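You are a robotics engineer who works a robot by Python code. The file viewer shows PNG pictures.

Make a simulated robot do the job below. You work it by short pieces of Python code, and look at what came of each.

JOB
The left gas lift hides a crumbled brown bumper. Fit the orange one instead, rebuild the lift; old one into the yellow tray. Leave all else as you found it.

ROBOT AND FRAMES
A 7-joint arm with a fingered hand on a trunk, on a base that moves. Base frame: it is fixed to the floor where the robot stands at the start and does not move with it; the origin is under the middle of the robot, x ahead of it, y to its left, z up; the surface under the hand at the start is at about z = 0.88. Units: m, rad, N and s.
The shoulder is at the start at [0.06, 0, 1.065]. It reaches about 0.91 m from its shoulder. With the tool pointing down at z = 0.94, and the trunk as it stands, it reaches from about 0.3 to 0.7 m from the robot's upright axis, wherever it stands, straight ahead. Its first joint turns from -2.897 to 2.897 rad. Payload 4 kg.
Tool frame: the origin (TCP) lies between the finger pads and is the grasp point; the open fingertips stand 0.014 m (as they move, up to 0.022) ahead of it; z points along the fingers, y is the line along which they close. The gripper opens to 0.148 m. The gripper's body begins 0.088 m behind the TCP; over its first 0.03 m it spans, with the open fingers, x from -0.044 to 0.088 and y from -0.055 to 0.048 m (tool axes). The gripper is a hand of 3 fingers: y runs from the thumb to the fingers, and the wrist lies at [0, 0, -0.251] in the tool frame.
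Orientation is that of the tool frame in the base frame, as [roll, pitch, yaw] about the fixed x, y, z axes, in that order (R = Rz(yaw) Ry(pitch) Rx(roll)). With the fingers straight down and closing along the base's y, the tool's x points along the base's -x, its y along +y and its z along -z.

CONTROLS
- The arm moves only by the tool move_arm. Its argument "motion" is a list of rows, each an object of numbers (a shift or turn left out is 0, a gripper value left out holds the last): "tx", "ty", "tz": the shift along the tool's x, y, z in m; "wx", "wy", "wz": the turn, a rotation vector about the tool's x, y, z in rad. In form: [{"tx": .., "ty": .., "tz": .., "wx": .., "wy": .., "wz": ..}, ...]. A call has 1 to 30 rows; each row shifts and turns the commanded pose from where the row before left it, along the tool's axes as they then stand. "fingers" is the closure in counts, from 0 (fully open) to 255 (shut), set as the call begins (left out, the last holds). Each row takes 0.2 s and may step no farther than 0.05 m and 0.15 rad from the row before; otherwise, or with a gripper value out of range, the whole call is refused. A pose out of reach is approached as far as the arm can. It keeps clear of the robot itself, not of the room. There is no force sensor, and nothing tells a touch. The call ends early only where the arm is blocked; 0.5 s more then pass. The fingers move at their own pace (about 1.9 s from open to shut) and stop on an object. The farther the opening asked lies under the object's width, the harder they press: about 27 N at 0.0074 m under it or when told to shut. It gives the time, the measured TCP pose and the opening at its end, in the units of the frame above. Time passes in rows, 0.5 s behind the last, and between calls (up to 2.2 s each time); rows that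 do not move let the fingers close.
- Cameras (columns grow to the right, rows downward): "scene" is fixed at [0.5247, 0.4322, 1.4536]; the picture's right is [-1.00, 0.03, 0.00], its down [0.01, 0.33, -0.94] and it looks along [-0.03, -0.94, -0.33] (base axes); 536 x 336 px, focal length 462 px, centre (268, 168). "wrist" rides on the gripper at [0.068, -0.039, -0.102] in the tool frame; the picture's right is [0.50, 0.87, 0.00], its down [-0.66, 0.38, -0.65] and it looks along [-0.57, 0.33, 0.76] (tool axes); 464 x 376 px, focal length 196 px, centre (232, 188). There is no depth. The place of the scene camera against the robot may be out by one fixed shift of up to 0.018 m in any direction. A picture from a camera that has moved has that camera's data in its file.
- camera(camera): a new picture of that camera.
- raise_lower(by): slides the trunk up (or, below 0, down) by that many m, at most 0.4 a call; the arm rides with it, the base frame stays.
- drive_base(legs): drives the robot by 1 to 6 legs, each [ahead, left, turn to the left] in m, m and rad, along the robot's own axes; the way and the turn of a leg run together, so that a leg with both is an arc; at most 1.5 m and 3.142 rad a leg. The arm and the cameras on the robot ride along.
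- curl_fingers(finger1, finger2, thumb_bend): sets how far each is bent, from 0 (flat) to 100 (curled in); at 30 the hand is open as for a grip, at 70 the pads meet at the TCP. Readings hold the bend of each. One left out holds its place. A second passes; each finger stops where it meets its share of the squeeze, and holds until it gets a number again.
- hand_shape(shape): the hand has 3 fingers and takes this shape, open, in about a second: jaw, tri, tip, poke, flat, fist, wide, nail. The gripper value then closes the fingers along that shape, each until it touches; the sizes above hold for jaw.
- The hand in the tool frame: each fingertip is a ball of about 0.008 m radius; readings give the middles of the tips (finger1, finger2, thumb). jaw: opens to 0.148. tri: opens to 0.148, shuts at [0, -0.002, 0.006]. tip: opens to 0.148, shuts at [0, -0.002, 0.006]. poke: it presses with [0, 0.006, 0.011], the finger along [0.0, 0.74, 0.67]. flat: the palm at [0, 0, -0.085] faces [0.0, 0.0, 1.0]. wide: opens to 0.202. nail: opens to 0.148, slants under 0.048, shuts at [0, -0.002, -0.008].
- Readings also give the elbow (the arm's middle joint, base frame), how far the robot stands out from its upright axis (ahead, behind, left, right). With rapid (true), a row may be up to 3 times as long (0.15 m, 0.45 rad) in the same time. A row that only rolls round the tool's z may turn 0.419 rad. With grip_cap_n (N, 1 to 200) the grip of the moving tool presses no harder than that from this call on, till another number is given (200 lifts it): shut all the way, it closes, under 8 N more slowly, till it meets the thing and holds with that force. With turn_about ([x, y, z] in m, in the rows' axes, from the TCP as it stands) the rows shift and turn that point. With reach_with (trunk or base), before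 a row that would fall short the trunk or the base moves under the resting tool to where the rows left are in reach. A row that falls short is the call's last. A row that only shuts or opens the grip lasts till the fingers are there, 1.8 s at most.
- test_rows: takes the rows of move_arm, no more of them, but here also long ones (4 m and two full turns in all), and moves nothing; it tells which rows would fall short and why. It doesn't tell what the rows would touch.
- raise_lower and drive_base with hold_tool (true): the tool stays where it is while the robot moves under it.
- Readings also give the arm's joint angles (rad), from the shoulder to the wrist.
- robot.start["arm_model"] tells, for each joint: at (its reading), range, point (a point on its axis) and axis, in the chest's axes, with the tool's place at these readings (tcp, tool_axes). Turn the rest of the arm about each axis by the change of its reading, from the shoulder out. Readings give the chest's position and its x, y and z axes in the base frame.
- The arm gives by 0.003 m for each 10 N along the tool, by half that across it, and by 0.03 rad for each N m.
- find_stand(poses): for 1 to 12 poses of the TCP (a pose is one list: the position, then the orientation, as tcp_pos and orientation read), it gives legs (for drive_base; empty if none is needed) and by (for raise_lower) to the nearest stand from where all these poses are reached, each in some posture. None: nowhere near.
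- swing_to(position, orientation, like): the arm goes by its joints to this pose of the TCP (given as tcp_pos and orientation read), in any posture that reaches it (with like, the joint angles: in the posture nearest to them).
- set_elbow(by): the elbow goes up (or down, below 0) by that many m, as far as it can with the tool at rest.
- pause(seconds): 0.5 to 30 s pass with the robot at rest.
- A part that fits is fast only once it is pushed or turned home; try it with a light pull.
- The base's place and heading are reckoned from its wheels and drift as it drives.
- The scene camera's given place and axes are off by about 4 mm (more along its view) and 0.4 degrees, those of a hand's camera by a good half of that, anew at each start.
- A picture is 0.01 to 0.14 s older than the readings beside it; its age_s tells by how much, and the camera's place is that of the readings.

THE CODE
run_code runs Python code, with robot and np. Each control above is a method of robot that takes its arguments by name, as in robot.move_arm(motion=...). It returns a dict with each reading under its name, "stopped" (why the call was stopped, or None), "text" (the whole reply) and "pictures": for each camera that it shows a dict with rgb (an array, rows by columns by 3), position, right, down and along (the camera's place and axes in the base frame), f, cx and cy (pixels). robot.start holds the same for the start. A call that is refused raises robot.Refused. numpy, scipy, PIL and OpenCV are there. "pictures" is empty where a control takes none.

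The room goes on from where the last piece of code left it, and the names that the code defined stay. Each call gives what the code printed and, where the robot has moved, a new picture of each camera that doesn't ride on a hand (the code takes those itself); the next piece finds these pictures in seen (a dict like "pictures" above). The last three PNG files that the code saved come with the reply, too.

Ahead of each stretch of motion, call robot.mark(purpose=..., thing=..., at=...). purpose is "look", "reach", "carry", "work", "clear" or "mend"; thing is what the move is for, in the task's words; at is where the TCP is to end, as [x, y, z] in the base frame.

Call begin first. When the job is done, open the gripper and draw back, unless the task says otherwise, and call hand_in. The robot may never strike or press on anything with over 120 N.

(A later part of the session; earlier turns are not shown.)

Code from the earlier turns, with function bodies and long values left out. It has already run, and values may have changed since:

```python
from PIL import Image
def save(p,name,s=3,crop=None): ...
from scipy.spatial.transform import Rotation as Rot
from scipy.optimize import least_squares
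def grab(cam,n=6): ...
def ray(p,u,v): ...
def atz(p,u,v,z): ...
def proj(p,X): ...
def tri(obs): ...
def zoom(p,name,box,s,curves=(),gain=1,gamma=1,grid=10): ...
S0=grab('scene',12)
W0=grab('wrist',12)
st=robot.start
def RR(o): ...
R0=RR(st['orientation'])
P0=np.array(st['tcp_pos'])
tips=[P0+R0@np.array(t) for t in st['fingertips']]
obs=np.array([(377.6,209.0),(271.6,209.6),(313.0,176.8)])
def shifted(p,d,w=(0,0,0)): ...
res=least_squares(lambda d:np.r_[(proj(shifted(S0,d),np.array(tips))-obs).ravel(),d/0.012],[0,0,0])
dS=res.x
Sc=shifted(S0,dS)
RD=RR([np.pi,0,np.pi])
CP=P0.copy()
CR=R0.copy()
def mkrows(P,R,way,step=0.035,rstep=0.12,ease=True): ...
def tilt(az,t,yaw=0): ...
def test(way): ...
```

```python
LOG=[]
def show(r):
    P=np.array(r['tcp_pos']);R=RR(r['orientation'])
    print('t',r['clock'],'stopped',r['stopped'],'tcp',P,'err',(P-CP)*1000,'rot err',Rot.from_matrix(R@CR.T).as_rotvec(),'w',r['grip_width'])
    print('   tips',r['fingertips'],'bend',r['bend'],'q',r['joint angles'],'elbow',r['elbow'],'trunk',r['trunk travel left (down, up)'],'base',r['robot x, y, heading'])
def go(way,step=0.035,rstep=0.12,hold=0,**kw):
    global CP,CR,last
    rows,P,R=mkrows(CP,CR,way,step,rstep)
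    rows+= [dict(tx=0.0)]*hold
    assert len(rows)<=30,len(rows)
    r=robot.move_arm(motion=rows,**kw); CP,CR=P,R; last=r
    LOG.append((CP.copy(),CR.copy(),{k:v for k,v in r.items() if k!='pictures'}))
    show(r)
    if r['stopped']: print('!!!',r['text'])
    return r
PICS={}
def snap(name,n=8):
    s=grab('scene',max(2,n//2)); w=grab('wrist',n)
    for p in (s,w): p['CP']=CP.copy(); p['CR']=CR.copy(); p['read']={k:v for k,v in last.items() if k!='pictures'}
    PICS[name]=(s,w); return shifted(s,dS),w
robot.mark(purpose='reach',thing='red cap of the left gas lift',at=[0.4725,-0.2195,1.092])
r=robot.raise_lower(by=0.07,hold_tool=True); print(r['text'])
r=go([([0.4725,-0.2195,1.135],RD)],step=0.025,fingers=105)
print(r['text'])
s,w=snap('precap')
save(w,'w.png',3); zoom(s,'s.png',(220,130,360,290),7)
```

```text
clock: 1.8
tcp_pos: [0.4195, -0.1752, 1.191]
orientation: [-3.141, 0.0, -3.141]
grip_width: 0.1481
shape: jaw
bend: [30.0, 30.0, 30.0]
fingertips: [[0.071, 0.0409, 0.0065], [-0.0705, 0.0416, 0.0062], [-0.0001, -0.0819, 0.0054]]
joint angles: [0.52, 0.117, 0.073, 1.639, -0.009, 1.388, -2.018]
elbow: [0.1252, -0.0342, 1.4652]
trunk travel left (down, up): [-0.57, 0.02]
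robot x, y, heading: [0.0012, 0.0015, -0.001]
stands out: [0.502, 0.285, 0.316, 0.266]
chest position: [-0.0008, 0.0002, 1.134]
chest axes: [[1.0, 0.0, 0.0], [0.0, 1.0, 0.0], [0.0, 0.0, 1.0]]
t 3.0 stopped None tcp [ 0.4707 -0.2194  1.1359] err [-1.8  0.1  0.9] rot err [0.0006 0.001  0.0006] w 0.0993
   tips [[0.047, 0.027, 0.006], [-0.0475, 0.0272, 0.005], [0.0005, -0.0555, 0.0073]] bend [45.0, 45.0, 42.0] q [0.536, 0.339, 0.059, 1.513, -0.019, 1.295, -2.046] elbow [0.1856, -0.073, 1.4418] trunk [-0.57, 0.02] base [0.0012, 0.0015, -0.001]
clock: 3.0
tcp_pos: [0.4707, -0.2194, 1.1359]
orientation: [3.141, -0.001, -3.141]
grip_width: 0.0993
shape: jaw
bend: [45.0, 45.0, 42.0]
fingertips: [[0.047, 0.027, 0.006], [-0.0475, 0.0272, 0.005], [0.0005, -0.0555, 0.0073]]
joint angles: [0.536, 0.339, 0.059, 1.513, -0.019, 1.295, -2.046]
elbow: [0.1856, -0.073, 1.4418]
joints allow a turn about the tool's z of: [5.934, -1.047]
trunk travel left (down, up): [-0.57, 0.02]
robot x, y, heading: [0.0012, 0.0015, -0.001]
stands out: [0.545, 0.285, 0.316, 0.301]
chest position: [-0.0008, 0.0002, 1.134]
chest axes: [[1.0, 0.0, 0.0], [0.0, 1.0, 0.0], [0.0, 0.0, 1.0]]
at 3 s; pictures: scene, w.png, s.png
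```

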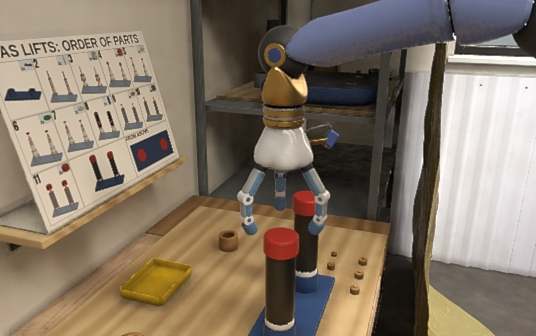

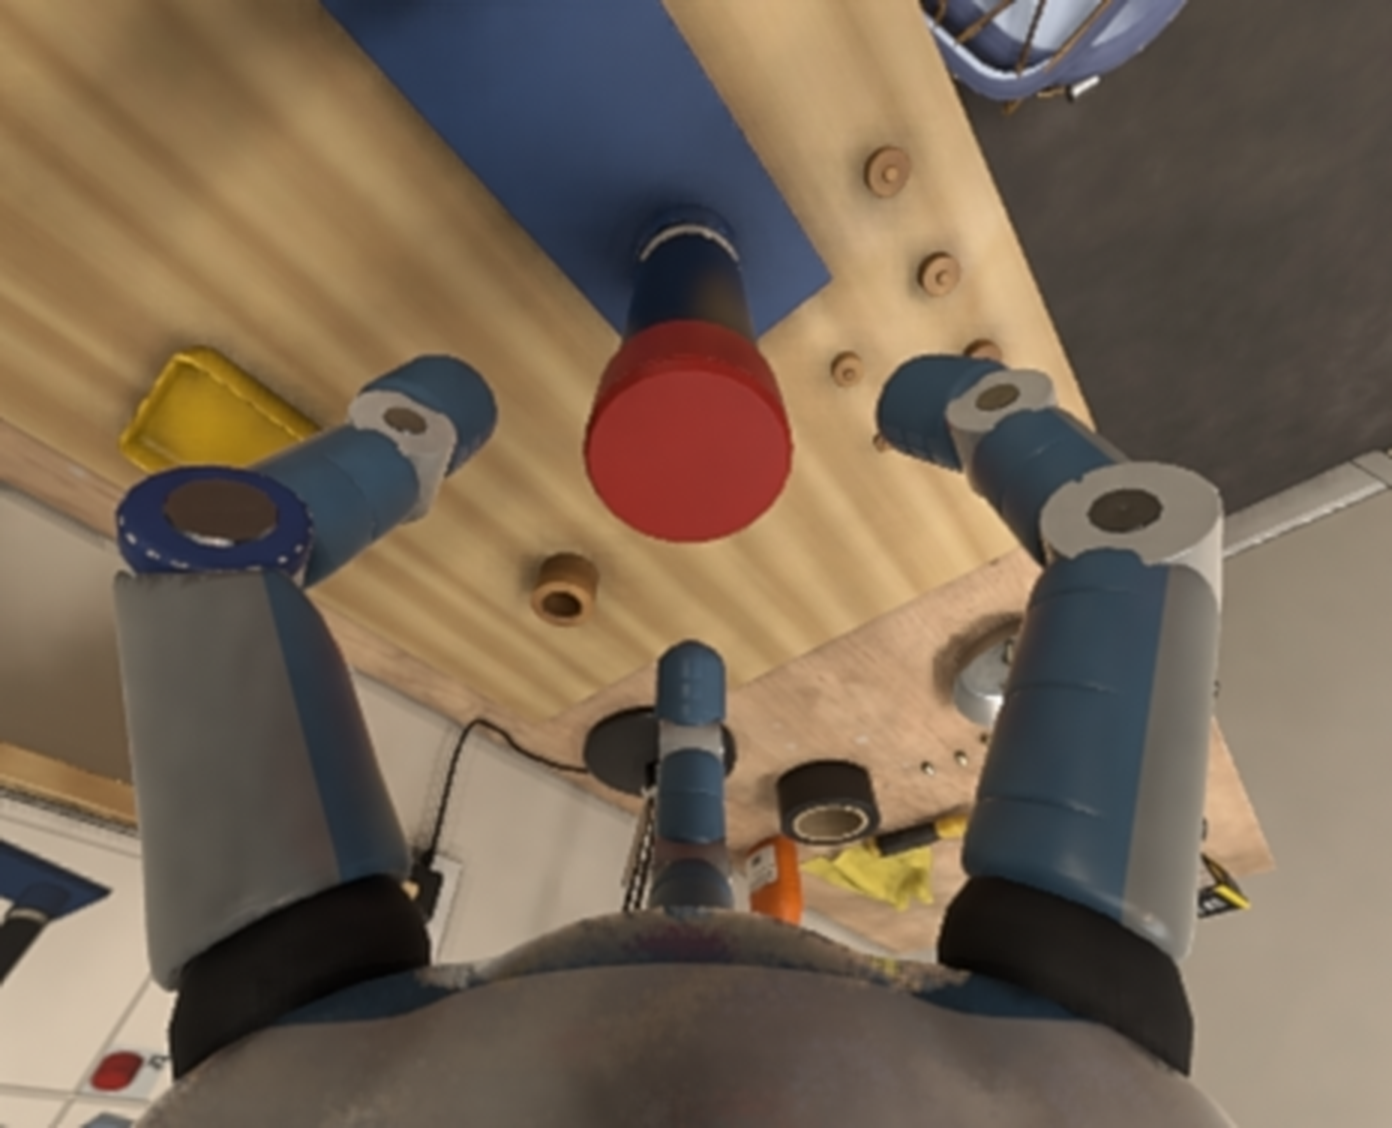

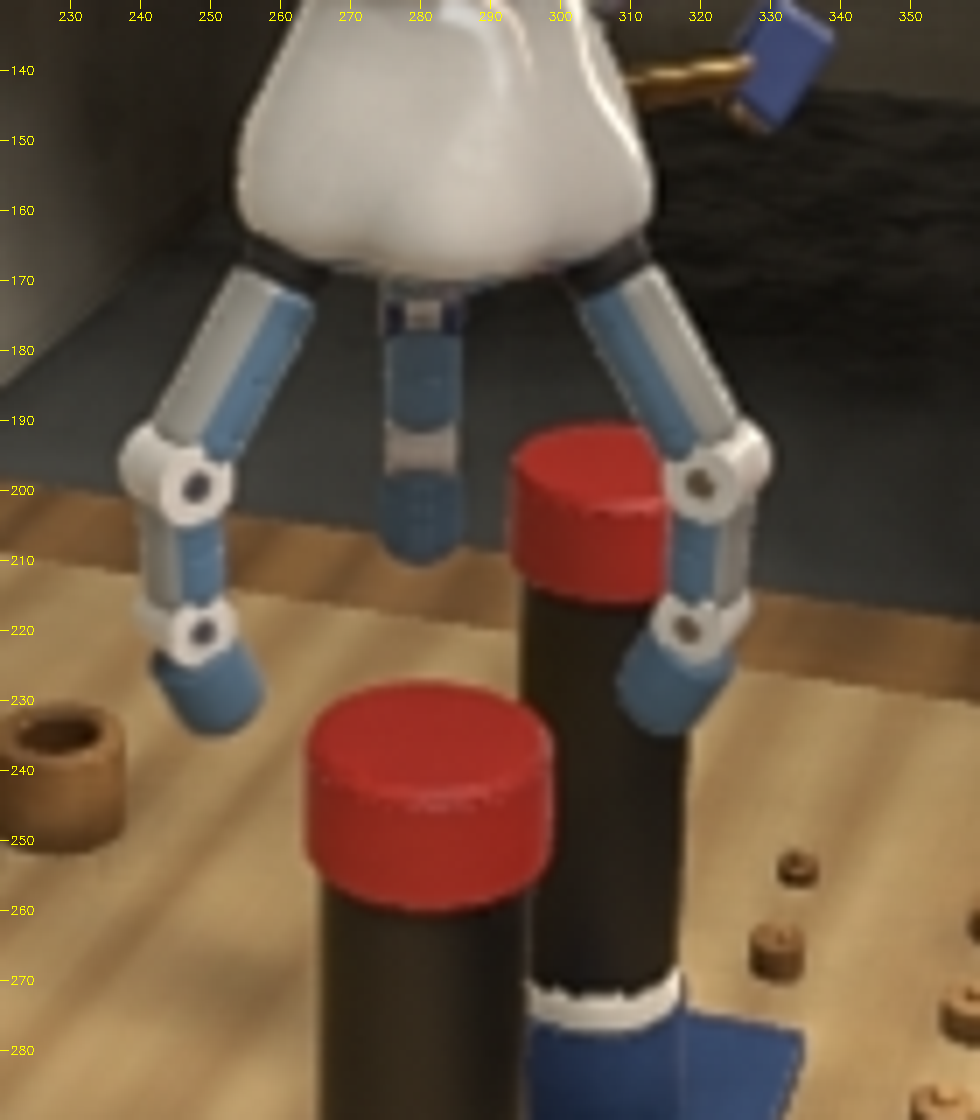

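```python
from scipy.ndimage import map_coordinates, gaussian_filter
def circ(c,r,a=None,n=90):
    a=np.linspace(0,2*np.pi,n,endpoint=False) if a is None else np.asarray(a)
    return np.asarray(c,float)+r*np.stack([np.cos(a),np.sin(a),0*a],-1)
def samp(img,uv): return map_coordinates(img,[uv[...,1]-0.5,uv[...,0]-0.5],order=3,mode='nearest')
def edges(p,img,c,r,a,w=3,sign=-1):
    q=proj(p,circ(c,r,a)); q2=proj(p,circ(c,r,np.asarray(a)+0.01)); t=q2-q; t/=np.linalg.norm(t,axis=1)[:,None]
    nrm=np.stack([t[:,1],-t[:,0]],1); nrm*=np.sign(np.sum(nrm*(q-proj(p,c)),1))[:,None]
    s=np.arange(-w,w+.01,0.1); pr=samp(img,q[:,None]+nrm[:,None]*s[None,:,None]); g=np.gradient(pr,axis=1)
    g=np.abs(g) if sign==0 else g*sign
    k=g.argmax(1); return q+nrm*s[k][:,None], g.max(1)*10
def resid(p,pts,c,r):
    # distance (px) of the points to the projected circle
    q=proj(p,circ(c,r,n=720)); d=pts[:,None]-q[None]; k=(d**2).sum(-1).argmin(1)
    t=q[(k+1)%720]-q[k-1]; t/=np.linalg.norm(t,axis=1)[:,None]; e=pts-q[k]
    return e[:,0]*t[:,1]-e[:,1]*t[:,0]
def red(p): a=p['rgb']; return a[...,0]-a[...,1]
c=np.array([0.4725,-0.2195,1.1016]); rr=0.027
azw=np.arctan2(0.5,0.866)
for it in range(3):
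    e1,_=edges(w,red(w),c,rr,azw+np.linspace(-1.3,1.3,40))
    e0,_=edges(W0,red(W0),c,rr,np.linspace(-1.3,1.3,40))
    e2,_=edges(s,red(s),c,rr,-np.pi/2+np.linspace(-1.5,-0.0,20).tolist()*1+0 if False else -np.pi/2+np.linspace(-1.5,1.5,40))
    res=least_squares(lambda x:np.r_[resid(w,e1,x[:3],x[3]),resid(W0,e0,x[:3],x[3]),resid(s,e2,x[:3],x[3])],np.r_[c,rr],loss='soft_l1',f_scale=0.3,x_scale=0.001)
    c,rr=res.x[:3],res.x[3]; print(c,rr,np.std(res.fun))
print(w['position']-np.array(last['tcp_pos']), W0['position']-P0)
zoom(w,'w.png',(170,60,310,200),8,[proj(w,circ(c,rr)),proj(w,circ(c-[0,0,0.026],rr))])
zoom(s,'s.png',(250,210,320,280),12,[proj(s,circ(c,rr)),proj(s,circ(c-[0,0,0.026],rr))])
```

```text
[ 0.4747 -0.2194  1.103 ] 0.02712620040282016 0.8298040055911078
[ 0.4749 -0.2195  1.103 ] 0.027100328279002734 0.8358916214061305
[ 0.4749 -0.2194  1.103 ] 0.027106517111659668 0.8330980762705502
[-0.0676 -0.0397  0.1032] [-0.0678 -0.0382  0.1037]
at 3 s; pictures: w.png, s.png
```

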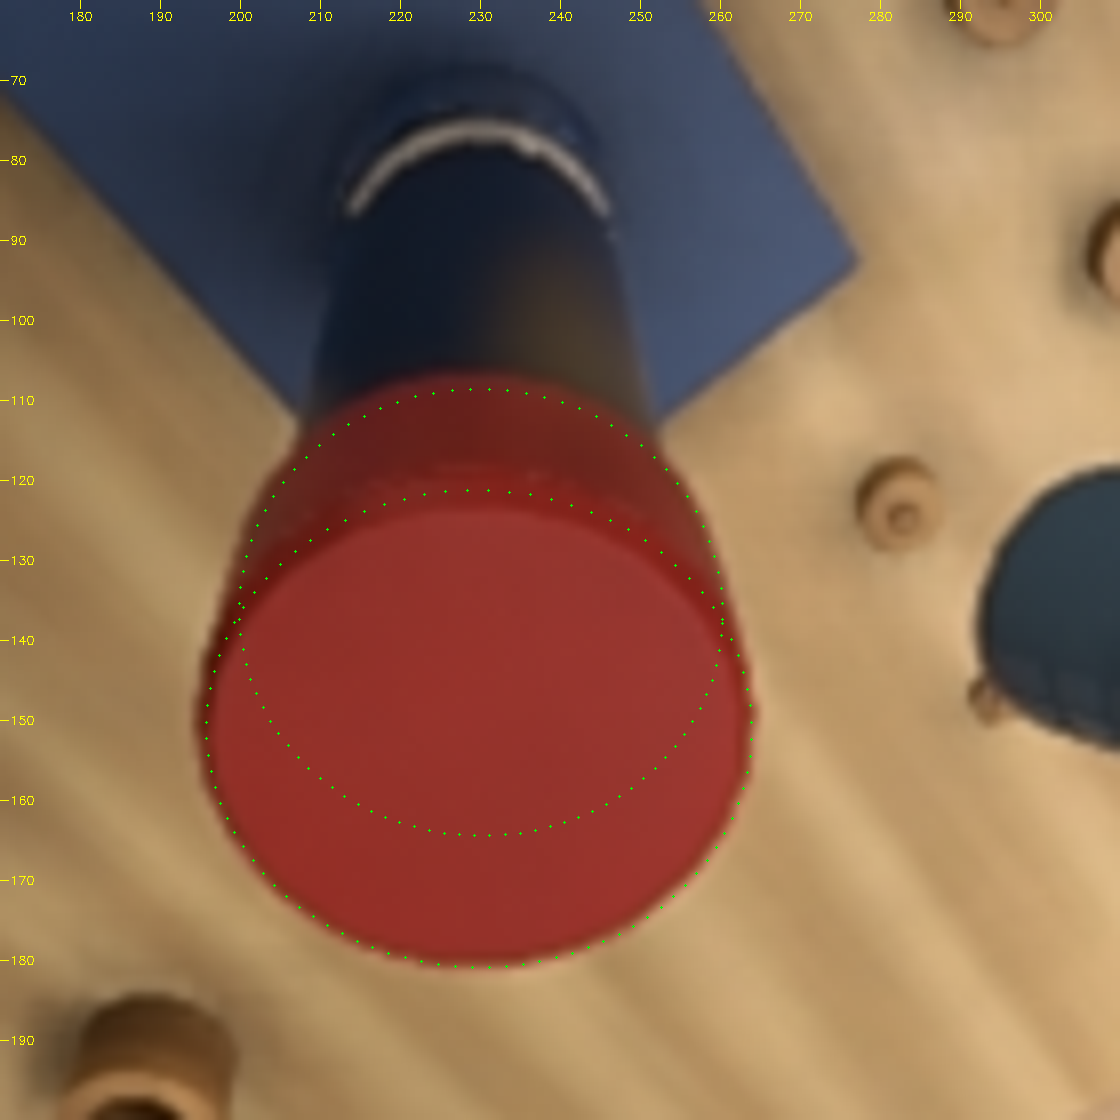

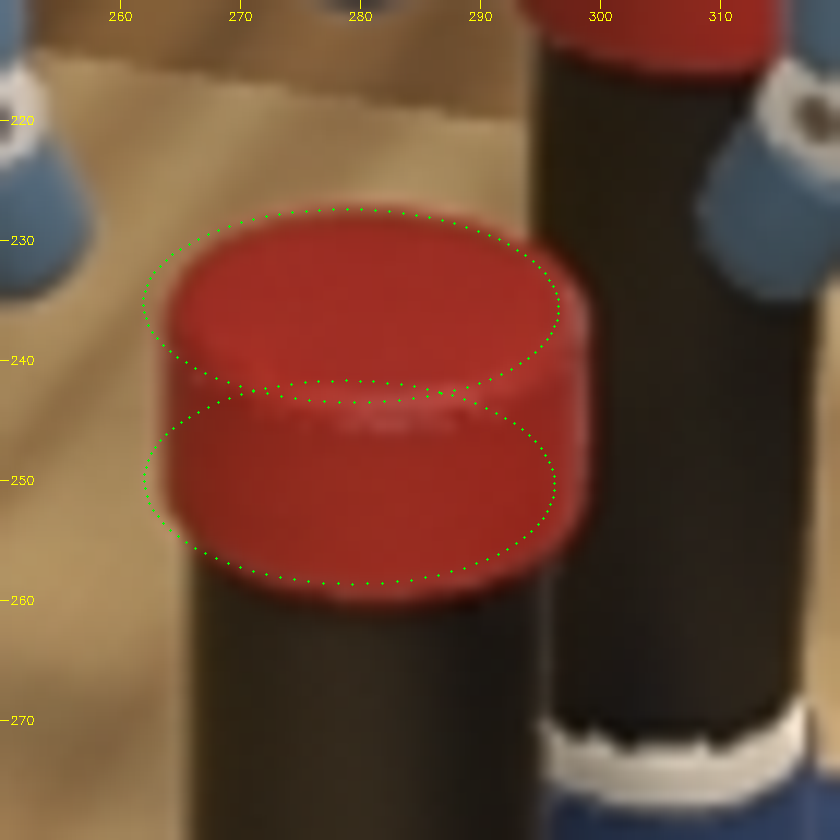

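```python
def tipc(r):
    T=np.array(r['fingertips']); 
    A=2*(T[1:,:2]-T[0,:2]); b=(T[1:,:2]**2).sum(1)-(T[0,:2]**2).sum(); c=np.linalg.solve(A,b); rad=np.linalg.norm(T[0,:2]-c)
    X=np.array(r['tcp_pos'])+RR(r['orientation'])@np.r_[c,T[:,2].mean()]
    print('   tip circle centre (tool, mm)',c*1000,'dia of thing',2000*(rad-0.008),'tip z',T[:,2]*1000,'world',X); return X
r=go([([0.4725,-0.2195,1.092],RD)],step=0.02)
r=go([],hold=1,fingers=255,grip_cap_n=25); tipc(r)
s,w=snap('capgrip')
save(w,'w.png',3); zoom(s,'s.png',(220,170,360,336),7)
```

```text
t 4.2 stopped None tcp [ 0.472  -0.219   1.0925] err [-0.5  0.5  0.5] rot err [-0.0006 -0.      0.0006] w 0.0874
   tips [[0.0438, 0.0261, 0.0061], [-0.0448, 0.0263, 0.006], [0.0001, -0.051, 0.0053]] bend [47.0, 47.0, 47.0] q [0.536, 0.367, 0.058, 1.606, -0.023, 1.171, -2.044] elbow [0.1935, -0.0767, 1.4343] trunk [-0.57, 0.02] base [0.0012, 0.0015, -0.001]
t 6.8 stopped None tcp [ 0.4718 -0.2199  1.0926] err [-0.7 -0.4  0.6] rot err [-0.0006 -0.      0.0006] w 0.049
   tips [[0.027, 0.0165, 0.0057], [-0.0296, 0.0173, 0.0055], [-0.0001, -0.0308, 0.0063]] bend [57.0, 56.0, 57.0] q [0.536, 0.368, 0.058, 1.606, -0.023, 1.169, -2.044] elbow [0.1935, -0.0767, 1.4343] trunk [-0.57, 0.02] base [0.0012, 0.0015, -0.001]
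   tip circle centre (tool, mm) [-1.5187  1.4262] dia of thing 48.514734584250874 tip z [5.7 5.5 6.3] world [ 0.4733 -0.2185  1.0868]
at 7 s; pictures: scene, w.png, s.png
```

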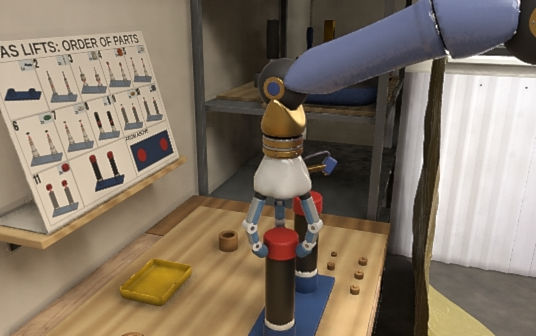

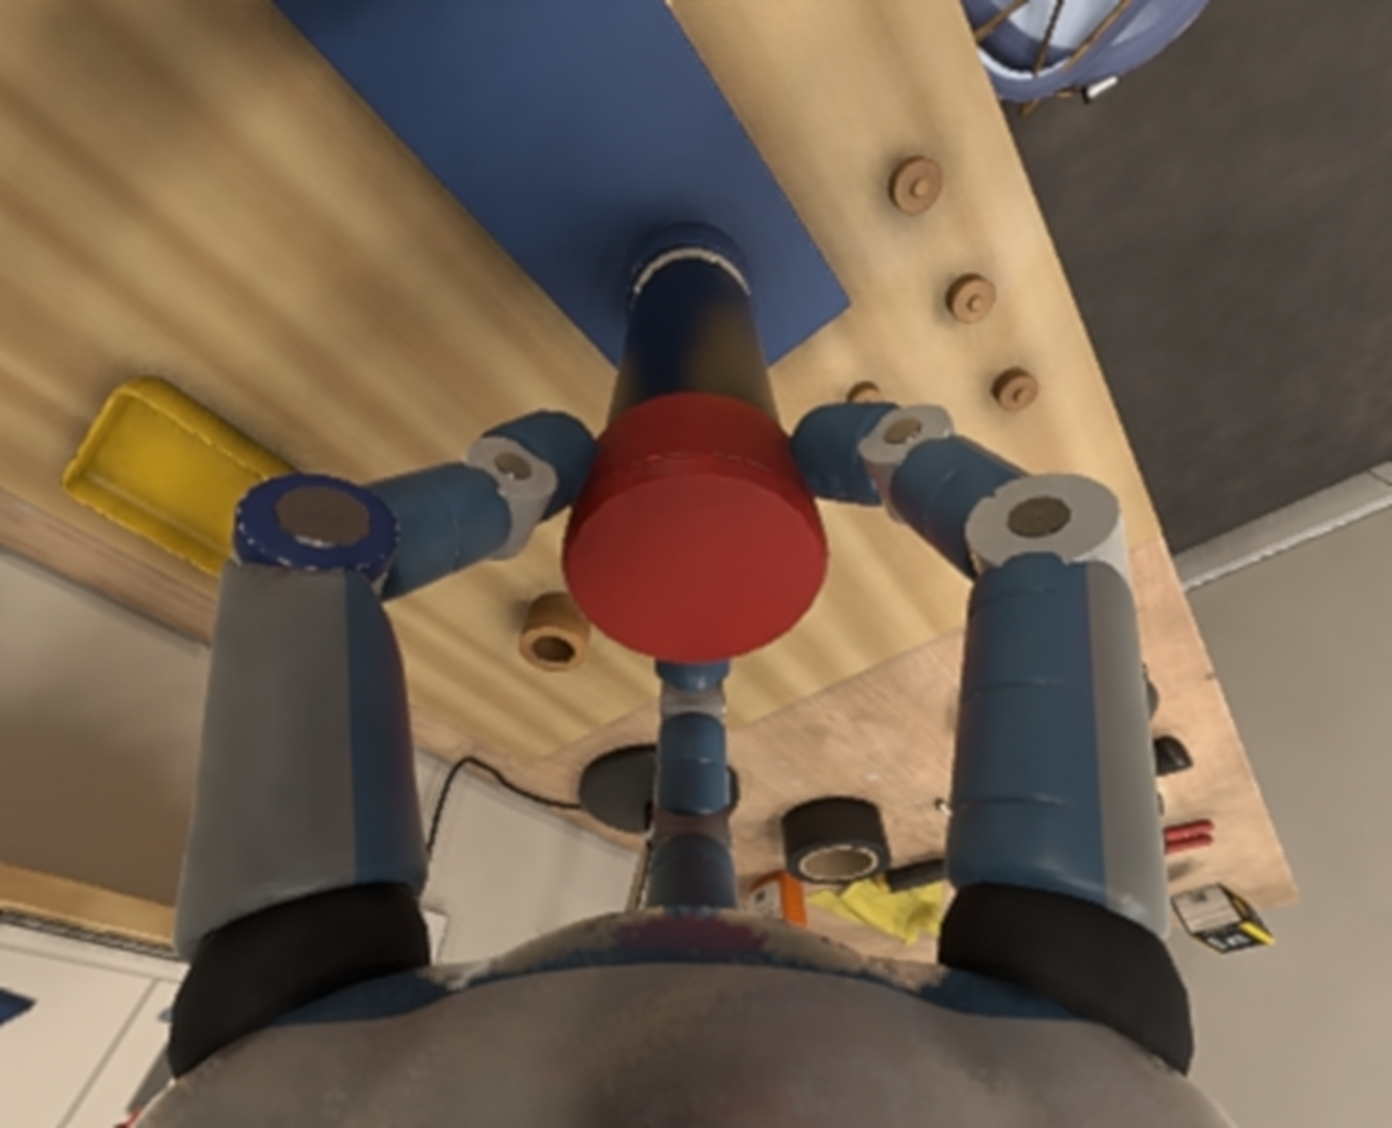

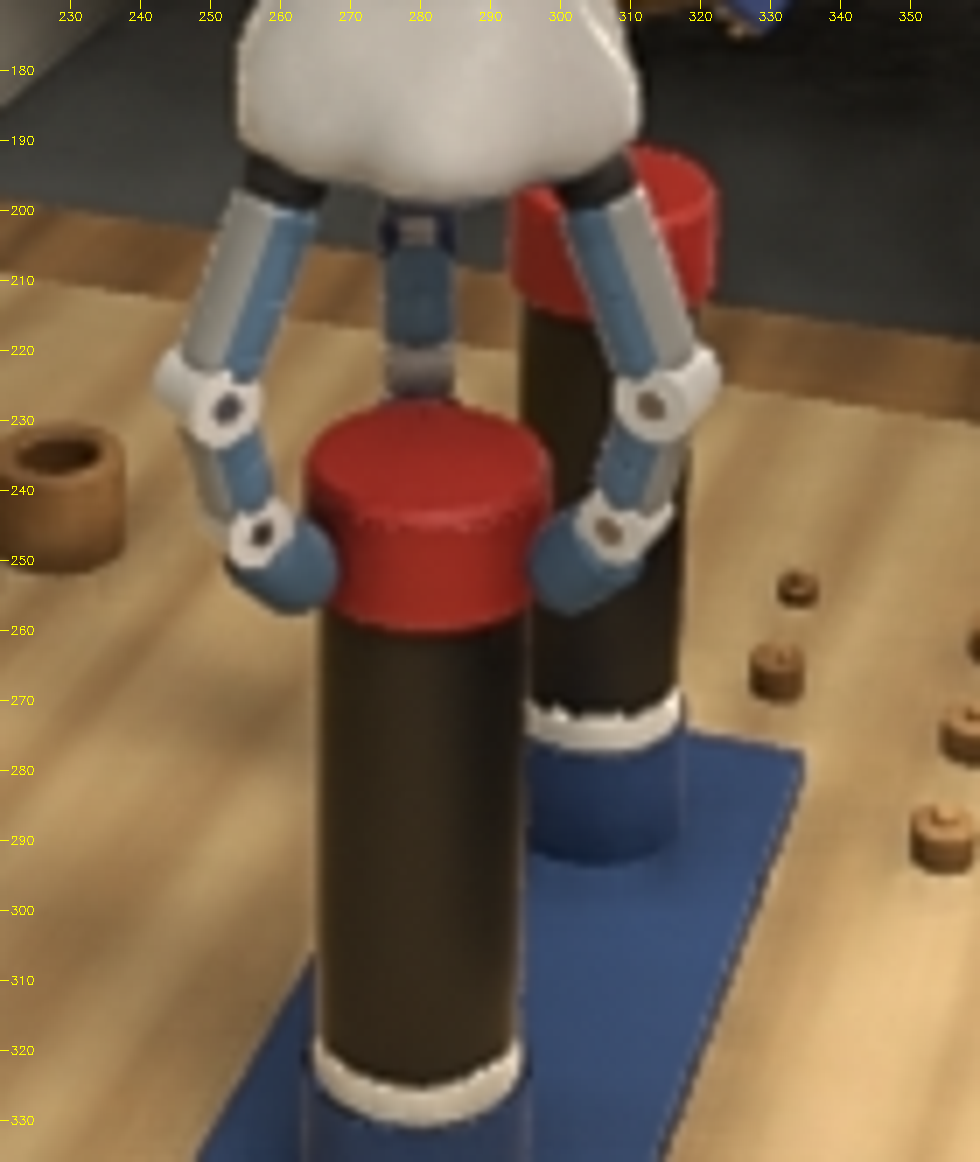

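```python
robot.mark(purpose='work',thing='red cap: pull it off',at=[0.4725,-0.2195,1.135])
r=go([([0.4725,-0.2195,1.104],RD,0.003)]); tipc(r)
s,w=snap('cappull')
zoom(s,'s.png',(220,170,360,336),7)
```

```text
t 8.6 stopped None tcp [ 0.473  -0.2199  1.1042] err [ 0.5 -0.4  0.2] rot err [-0.0006  0.001   0.0006] w 0.049
   tips [[0.027, 0.0165, 0.0057], [-0.0296, 0.0173, 0.0055], [-0.0001, -0.0308, 0.0063]] bend [57.0, 56.0, 57.0] q [0.538, 0.358, 0.059, 1.581, -0.023, 1.204, -2.046] elbow [0.1929, -0.076, 1.4363] trunk [-0.57, 0.02] base [0.0012, 0.0015, -0.001]
   tip circle centre (tool, mm) [-1.5187  1.4262] dia of thing 48.514734584250874 tip z [5.7 5.5 6.3] world [ 0.4745 -0.2185  1.0984]
at 9 s; pictures: scene, s.png
```

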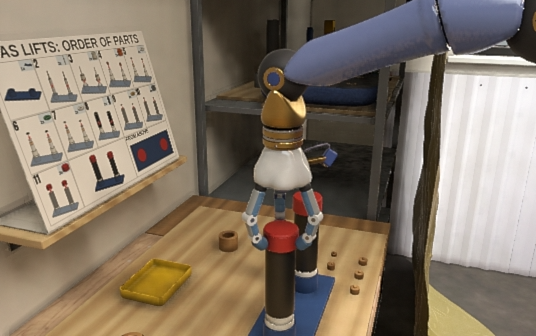

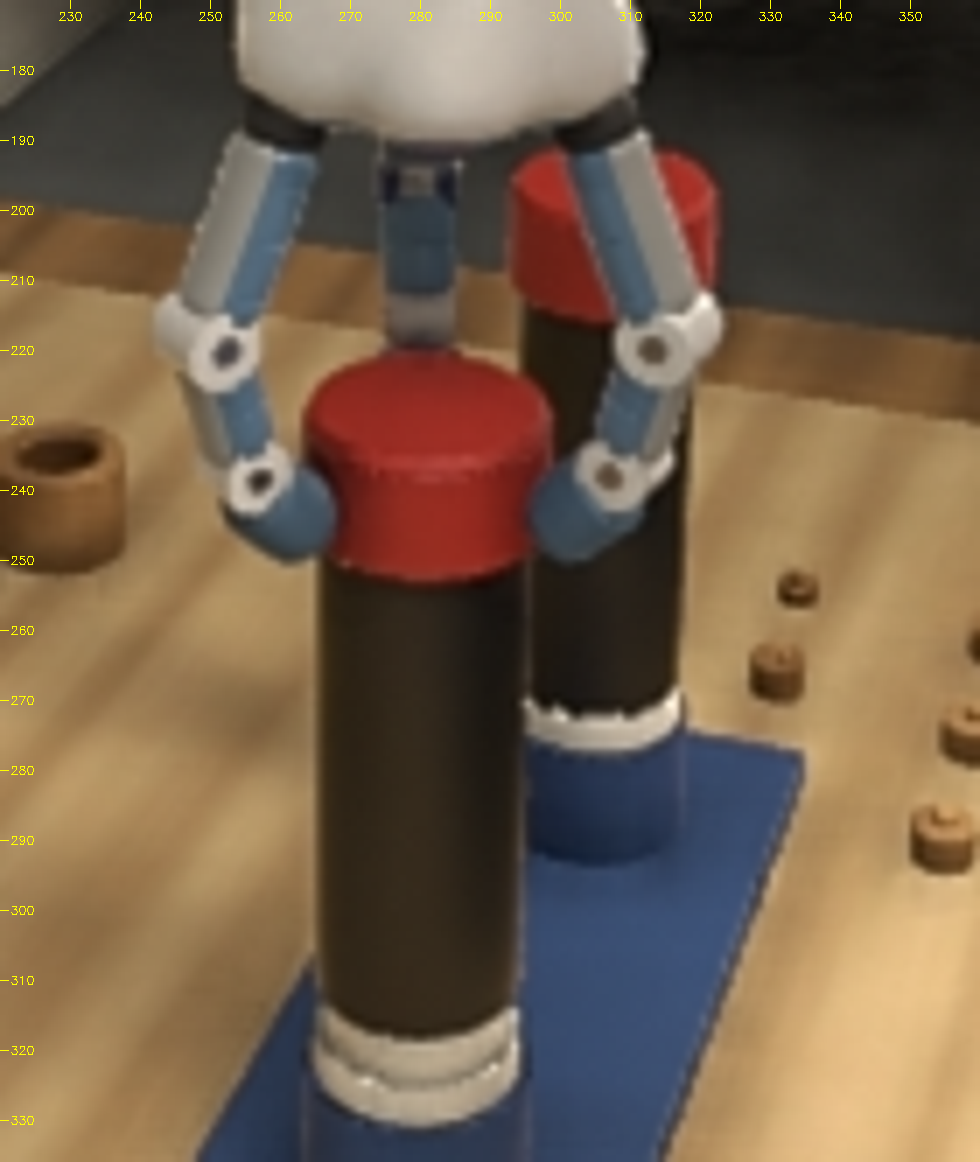

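```python
def gray(p): return p['rgb'].mean(-1)
def shift2(pa,pb,box,init=(0,0)):
    x0,y0,x1,y1=box; U,V=np.meshgrid(np.arange(x0,x1)+.5,np.arange(y0,y1)+.5); uv=np.stack([U,V],-1)
    A=[gaussian_filter(pa['rgb'][...,k],0.7) for k in range(3)];B=[gaussian_filter(pb['rgb'][...,k],0.7) for k in range(3)]
    a=np.stack([samp(i,uv) for i in A])
    f=lambda d:(np.stack([samp(i,uv+d) for i in B])-a).ravel()
    return least_squares(f,np.array(init,float)+1e-3,diff_step=None,loss='soft_l1',f_scale=5).x
sa,sb=PICS['capgrip'][0],PICS['cappull'][0]
Sc=shifted(S0,dS)
def dz_of(X,dv): return dv/((proj(Sc,np.array(X)+[0,0,0.012])-proj(Sc,X))[1]/12)
for n,box,X in [('cap low edge',(272,256,290,264),[0.473,-0.193,1.074]),('tube low edge',(272,320,288,327),[0.473,-0.196,0.947]),('palm',(270,192,292,200),[0.473,-0.19,1.18]),('knuckle',(247,223,257,233),[0.51,-0.19,1.11])]:
    d=shift2(sa,sb,box,(0,-7)); print(n,d,dz_of(X,d[1]))
print('start->grip cap',shift2(S0,sa,(272,256,290,264)),'tube',shift2(S0,sa,(262,320,298,334)), 'plate',shift2(S0,sb,(320,272,340,290)))
zoom(w,'w.png',(190,60,270,140),12,gamma=0.6)
zoom(s,'s.png',(255,296,305,336),20,gamma=0.7)
```

```text
cap low edge [ 0.0217 -7.3102] 12.693671235647718
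tube low edge [ 0.4825 -6.5398] 12.768741053723097
palm [-0.1612 -8.2735] 12.940947219462581
knuckle [-0.1156 -8.0284] 13.418070141100547
start->grip cap [-0.2303  0.2524] tube [-0.0522  0.0354] plate [-0.0695  0.0427]
at 9 s; pictures: w.png, s.png
```

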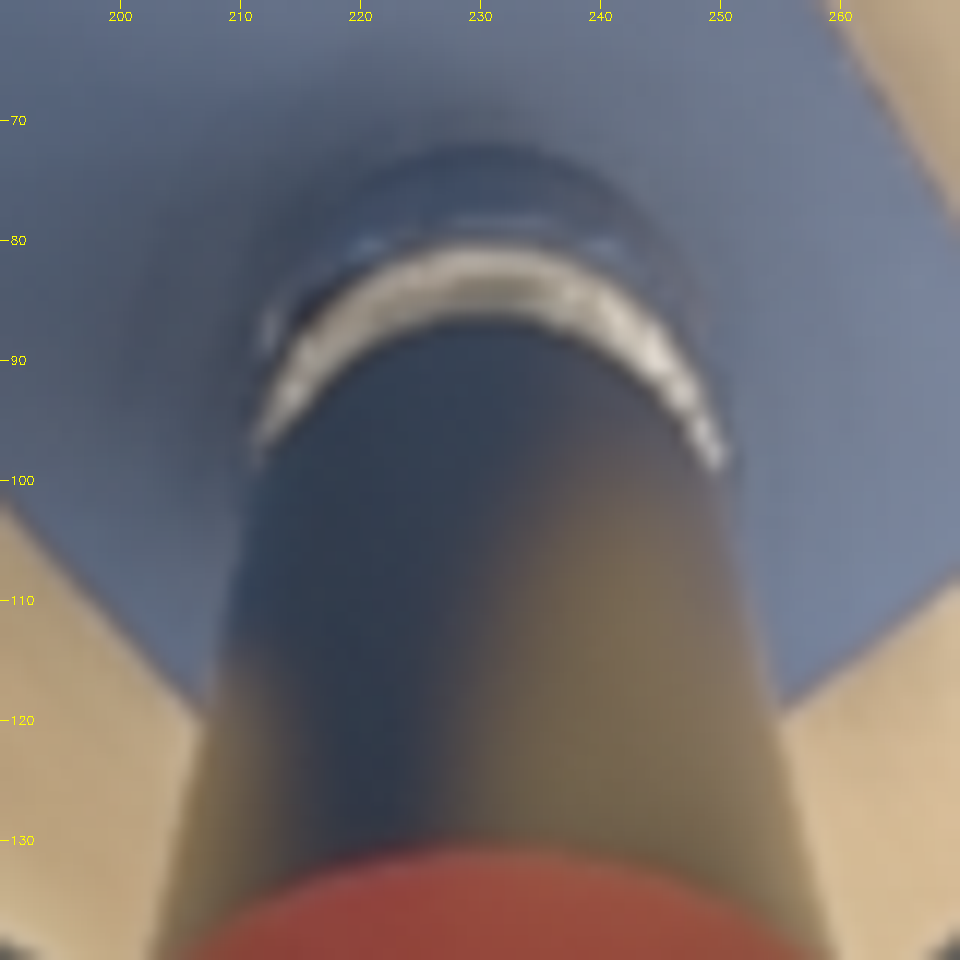

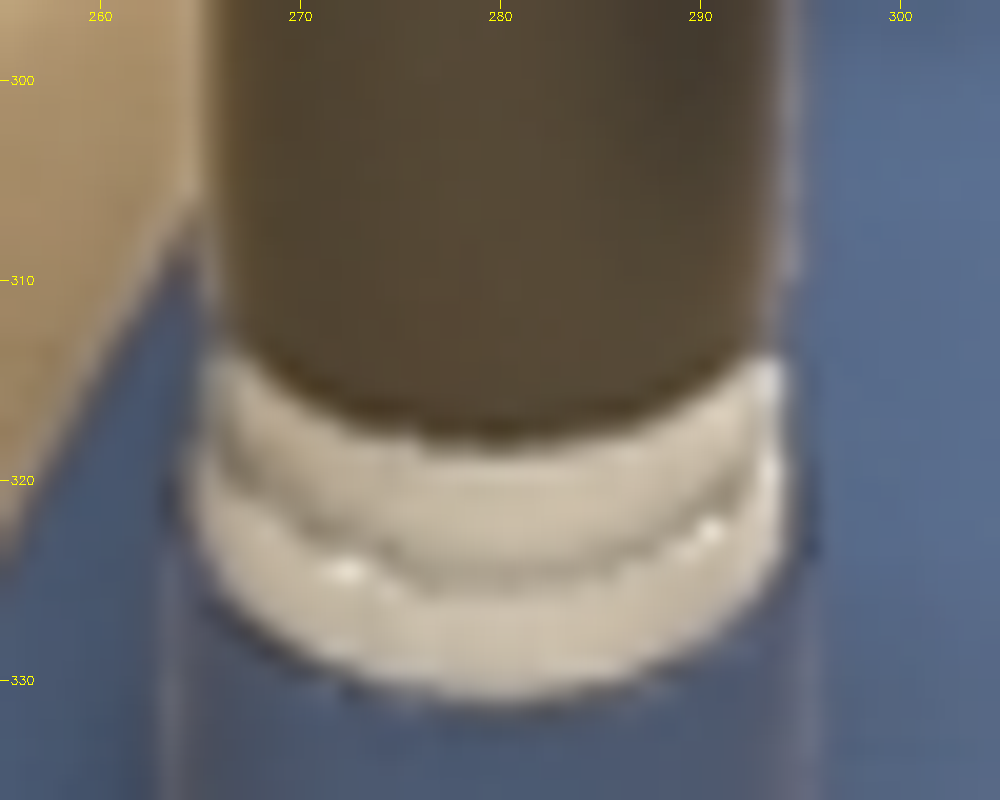

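```python
r=go([([0.4725,-0.2195,1.122],RD,0.003),([0.4725,-0.2195,1.146],RD,0.006)]); tipc(r)
s,w=snap('cappull2')
zoom(s,'s.png',(220,170,360,336),7); zoom(w,'w.png',(190,50,270,140),12,gamma=0.6)
```

```text
t 11.0 stopped None tcp [ 0.4736 -0.2204  1.1473] err [ 1.1 -0.9  1.3] rot err [-0.0006 -0.      0.0006] w 0.049
   tips [[0.027, 0.0165, 0.0057], [-0.0296, 0.0173, 0.0055], [-0.0001, -0.0308, 0.0063]] bend [57.0, 56.0, 57.0] q [0.536, 0.332, 0.061, 1.484, -0.021, 1.326, -2.046] elbow [0.1831, -0.0722, 1.4425] trunk [-0.57, 0.02] base [0.0012, 0.0015, -0.001]
   tip circle centre (tool, mm) [-1.5187  1.4262] dia of thing 48.514734584250874 tip z [5.7 5.5 6.3] world [ 0.4751 -0.219   1.1415]
at 11 s; pictures: scene, s.png, w.png
```

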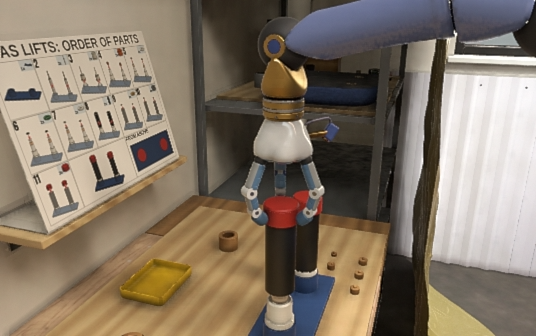

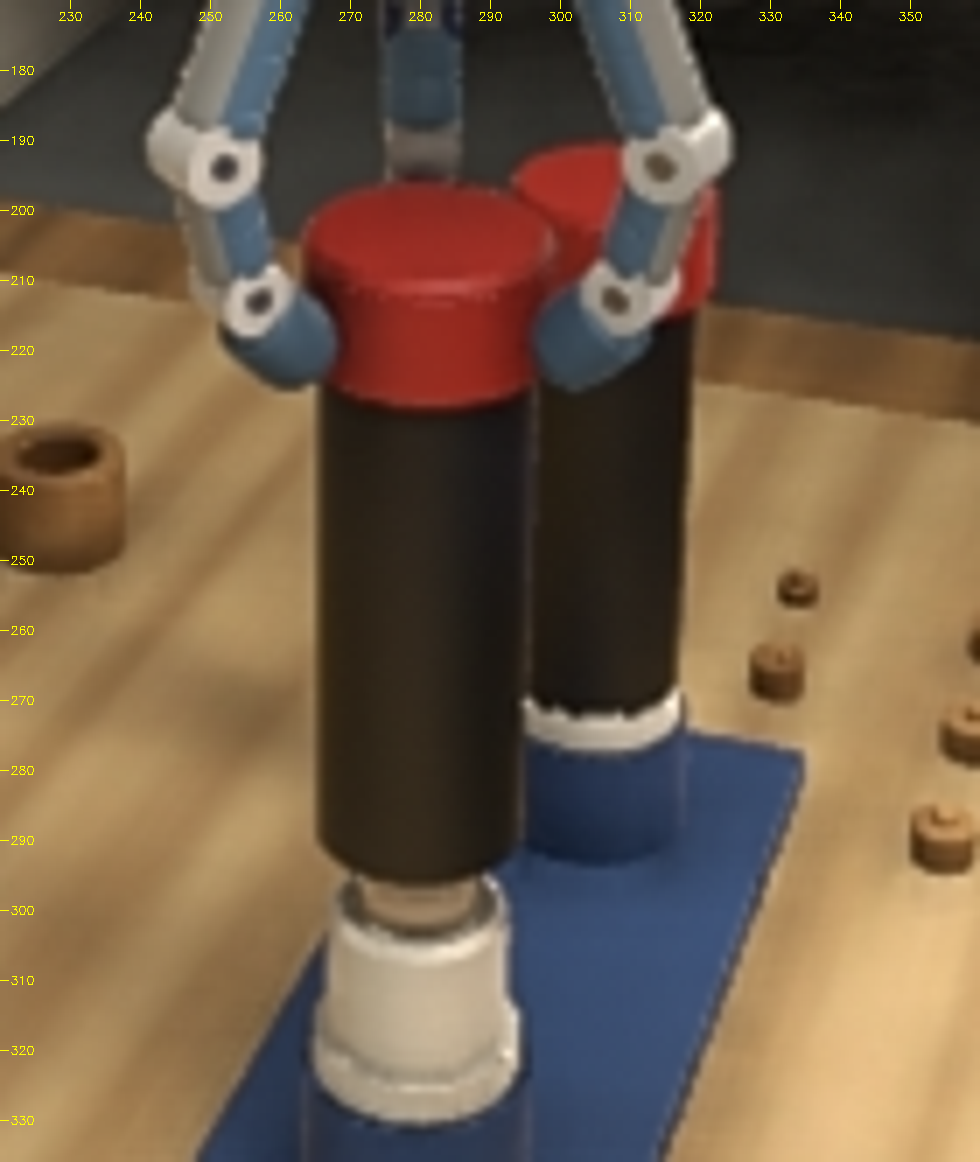

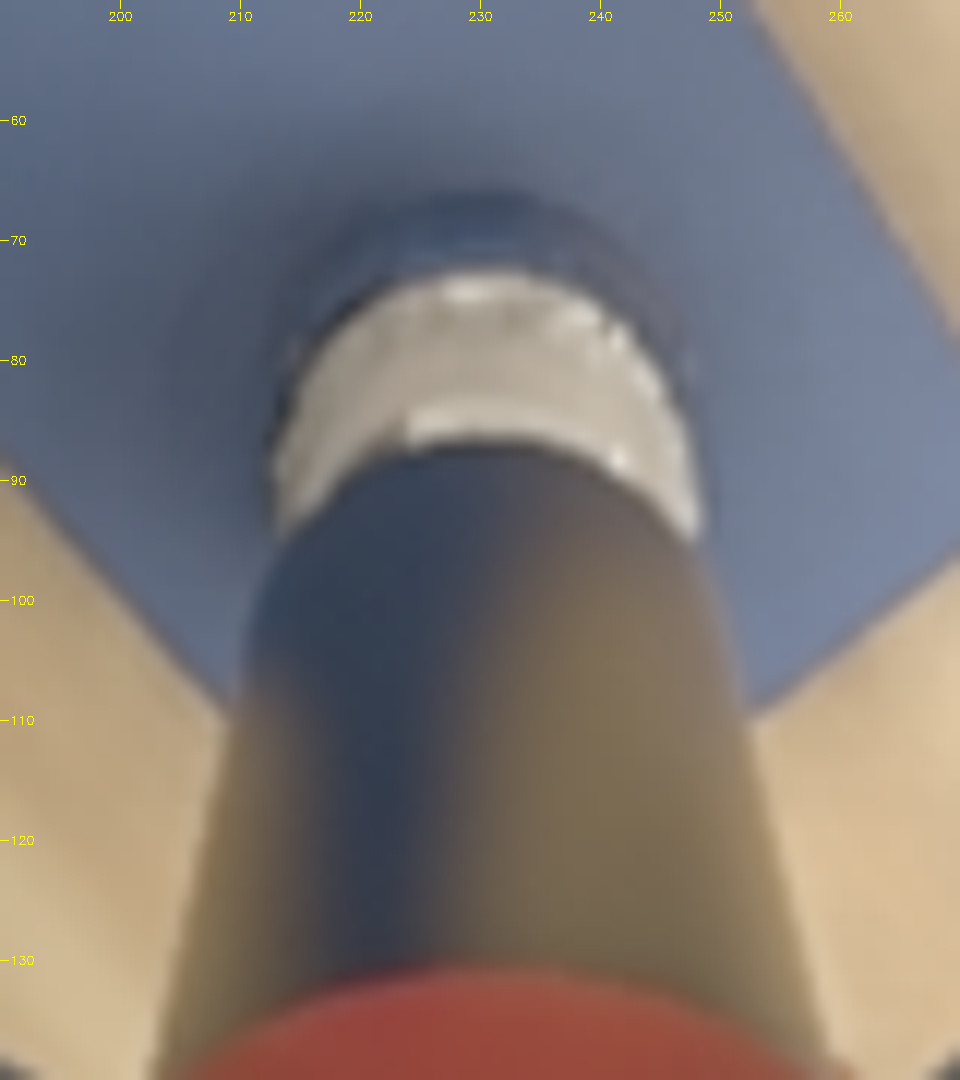

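```python
r=go([([0.4725,-0.2195,1.176],RD,0.008)]); tipc(r)
s,w=snap('cappull3')
zoom(s,'s.png',(245,250,315,336),12); zoom(w,'w.png',(190,50,270,140),12,gamma=0.6)
```

```text
t 12.0 stopped None tcp [ 0.4719 -0.2194  1.1765] err [-0.6  0.1  0.5] rot err [-0.0006 -0.      0.0006] w 0.0491
   tips [[0.027, 0.0165, 0.0057], [-0.0296, 0.0173, 0.0055], [-0.0001, -0.0308, 0.0063]] bend [57.0, 56.0, 57.0] q [0.538, 0.321, 0.061, 1.41, -0.019, 1.41, -2.047] elbow [0.1809, -0.0695, 1.4403] trunk [-0.57, 0.02] base [0.0012, 0.0015, -0.001]
   tip circle centre (tool, mm) [-1.5187  1.4262] dia of thing 48.514734584250874 tip z [5.7 5.5 6.3] world [ 0.4734 -0.218   1.1707]
at 12 s; pictures: scene, s.png, w.png
```

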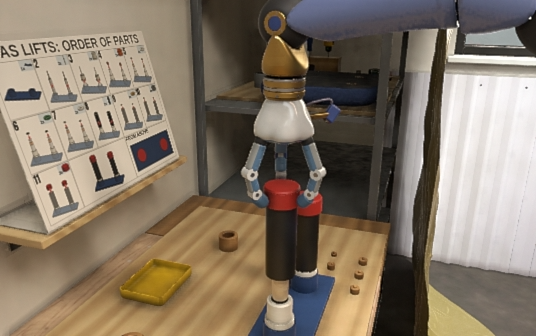

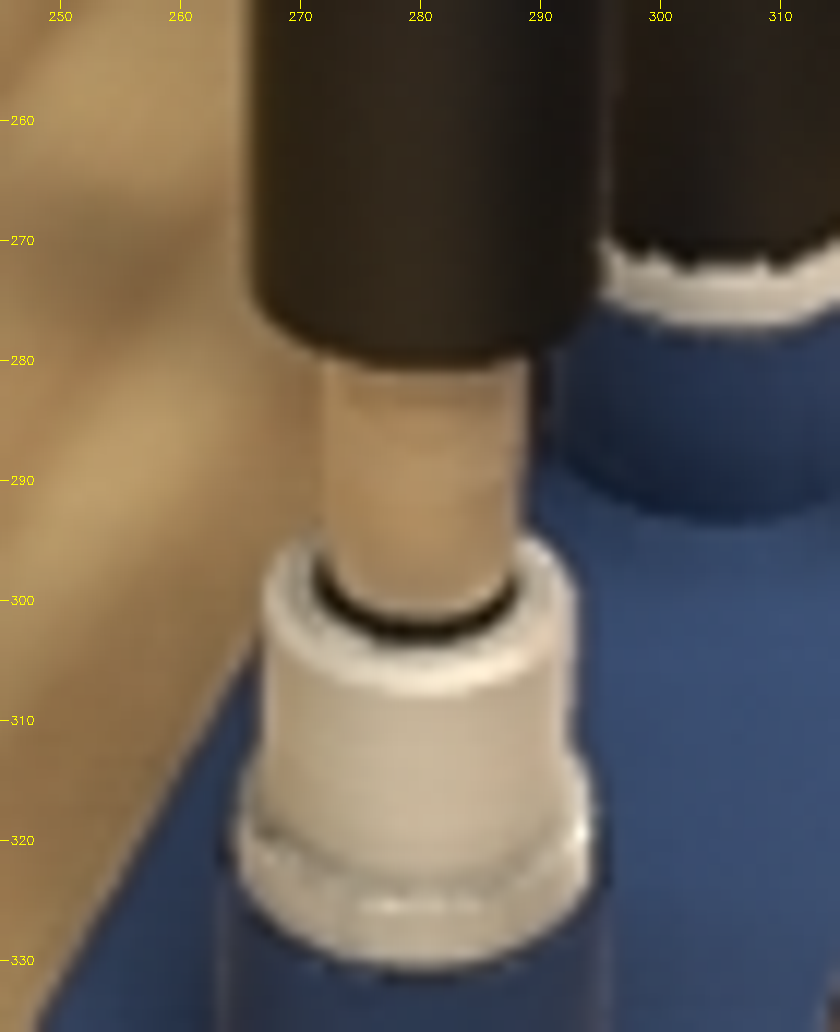

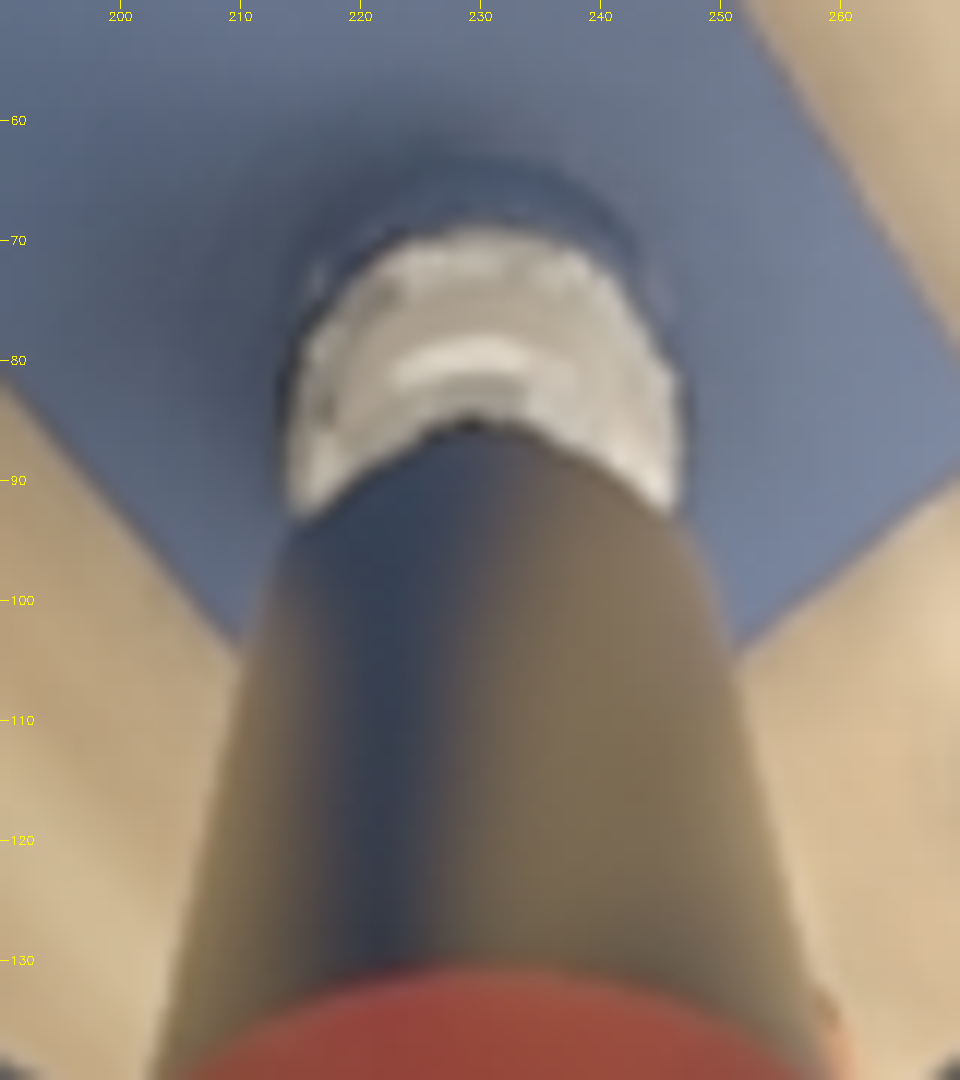

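```python
ims=[]
for k in ('cappull2','cappull3'):
    zoom(PICS[k][0],'t.png',(262,272,298,322),20); ims.append(np.array(Image.open('t.png')))
Image.fromarray(np.hstack(ims)).save('s.png')
import os; os.remove('t.png')
for k in ('cappull2','cappull3'):
    print(k); print(PICS[k][0]['rgb'][294:309,279:281].mean(1).round().T)
for z in (0.947,0.985,0.99,1.031):
    print(z,proj(Sc,[0.473,-0.2195,z]),proj(Sc,[0.473,-0.2195+0.014,z]),proj(Sc,[0.473,-0.2195+0.021,z]))
```

```text
cappull2
[[ 52.  52.  80. 125. 126. 146. 156. 147. 101.  81. 133. 194. 220. 215.
  195.]
 [ 41.  39.  63. 104. 102. 120. 130. 124.  83.  68. 122. 182. 207. 200.
  178.]
 [ 27.  23.  43.  79.  74.  90. 100.  96.  60.  49. 104. 162. 184. 175.
  152.]]
cappull3
[[175. 171. 166. 162. 158. 158. 159. 109.  38.  76. 182. 214. 243. 235.
  200.]
 [141. 138. 135. 132. 129. 132. 137.  94.  28.  68. 172. 202. 229. 220.
  182.]
 [ 98.  97.  96.  94.  94.  98. 109.  74.  14.  54. 155. 180. 205. 194.
  156.]]
0.947 [279.6435 318.4894] [280.0871 323.8786] [280.3148 326.644 ]
0.985 [279.8337 299.226 ] [280.288  304.3651] [280.5213 307.0032]
0.99 [279.8592 296.6444] [280.315  301.7491] [280.549  304.3698]
1.031 [280.0724 275.0483] [280.5404 279.8578] [280.7807 282.328 ]
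at 12 s; pictures: s.png
```

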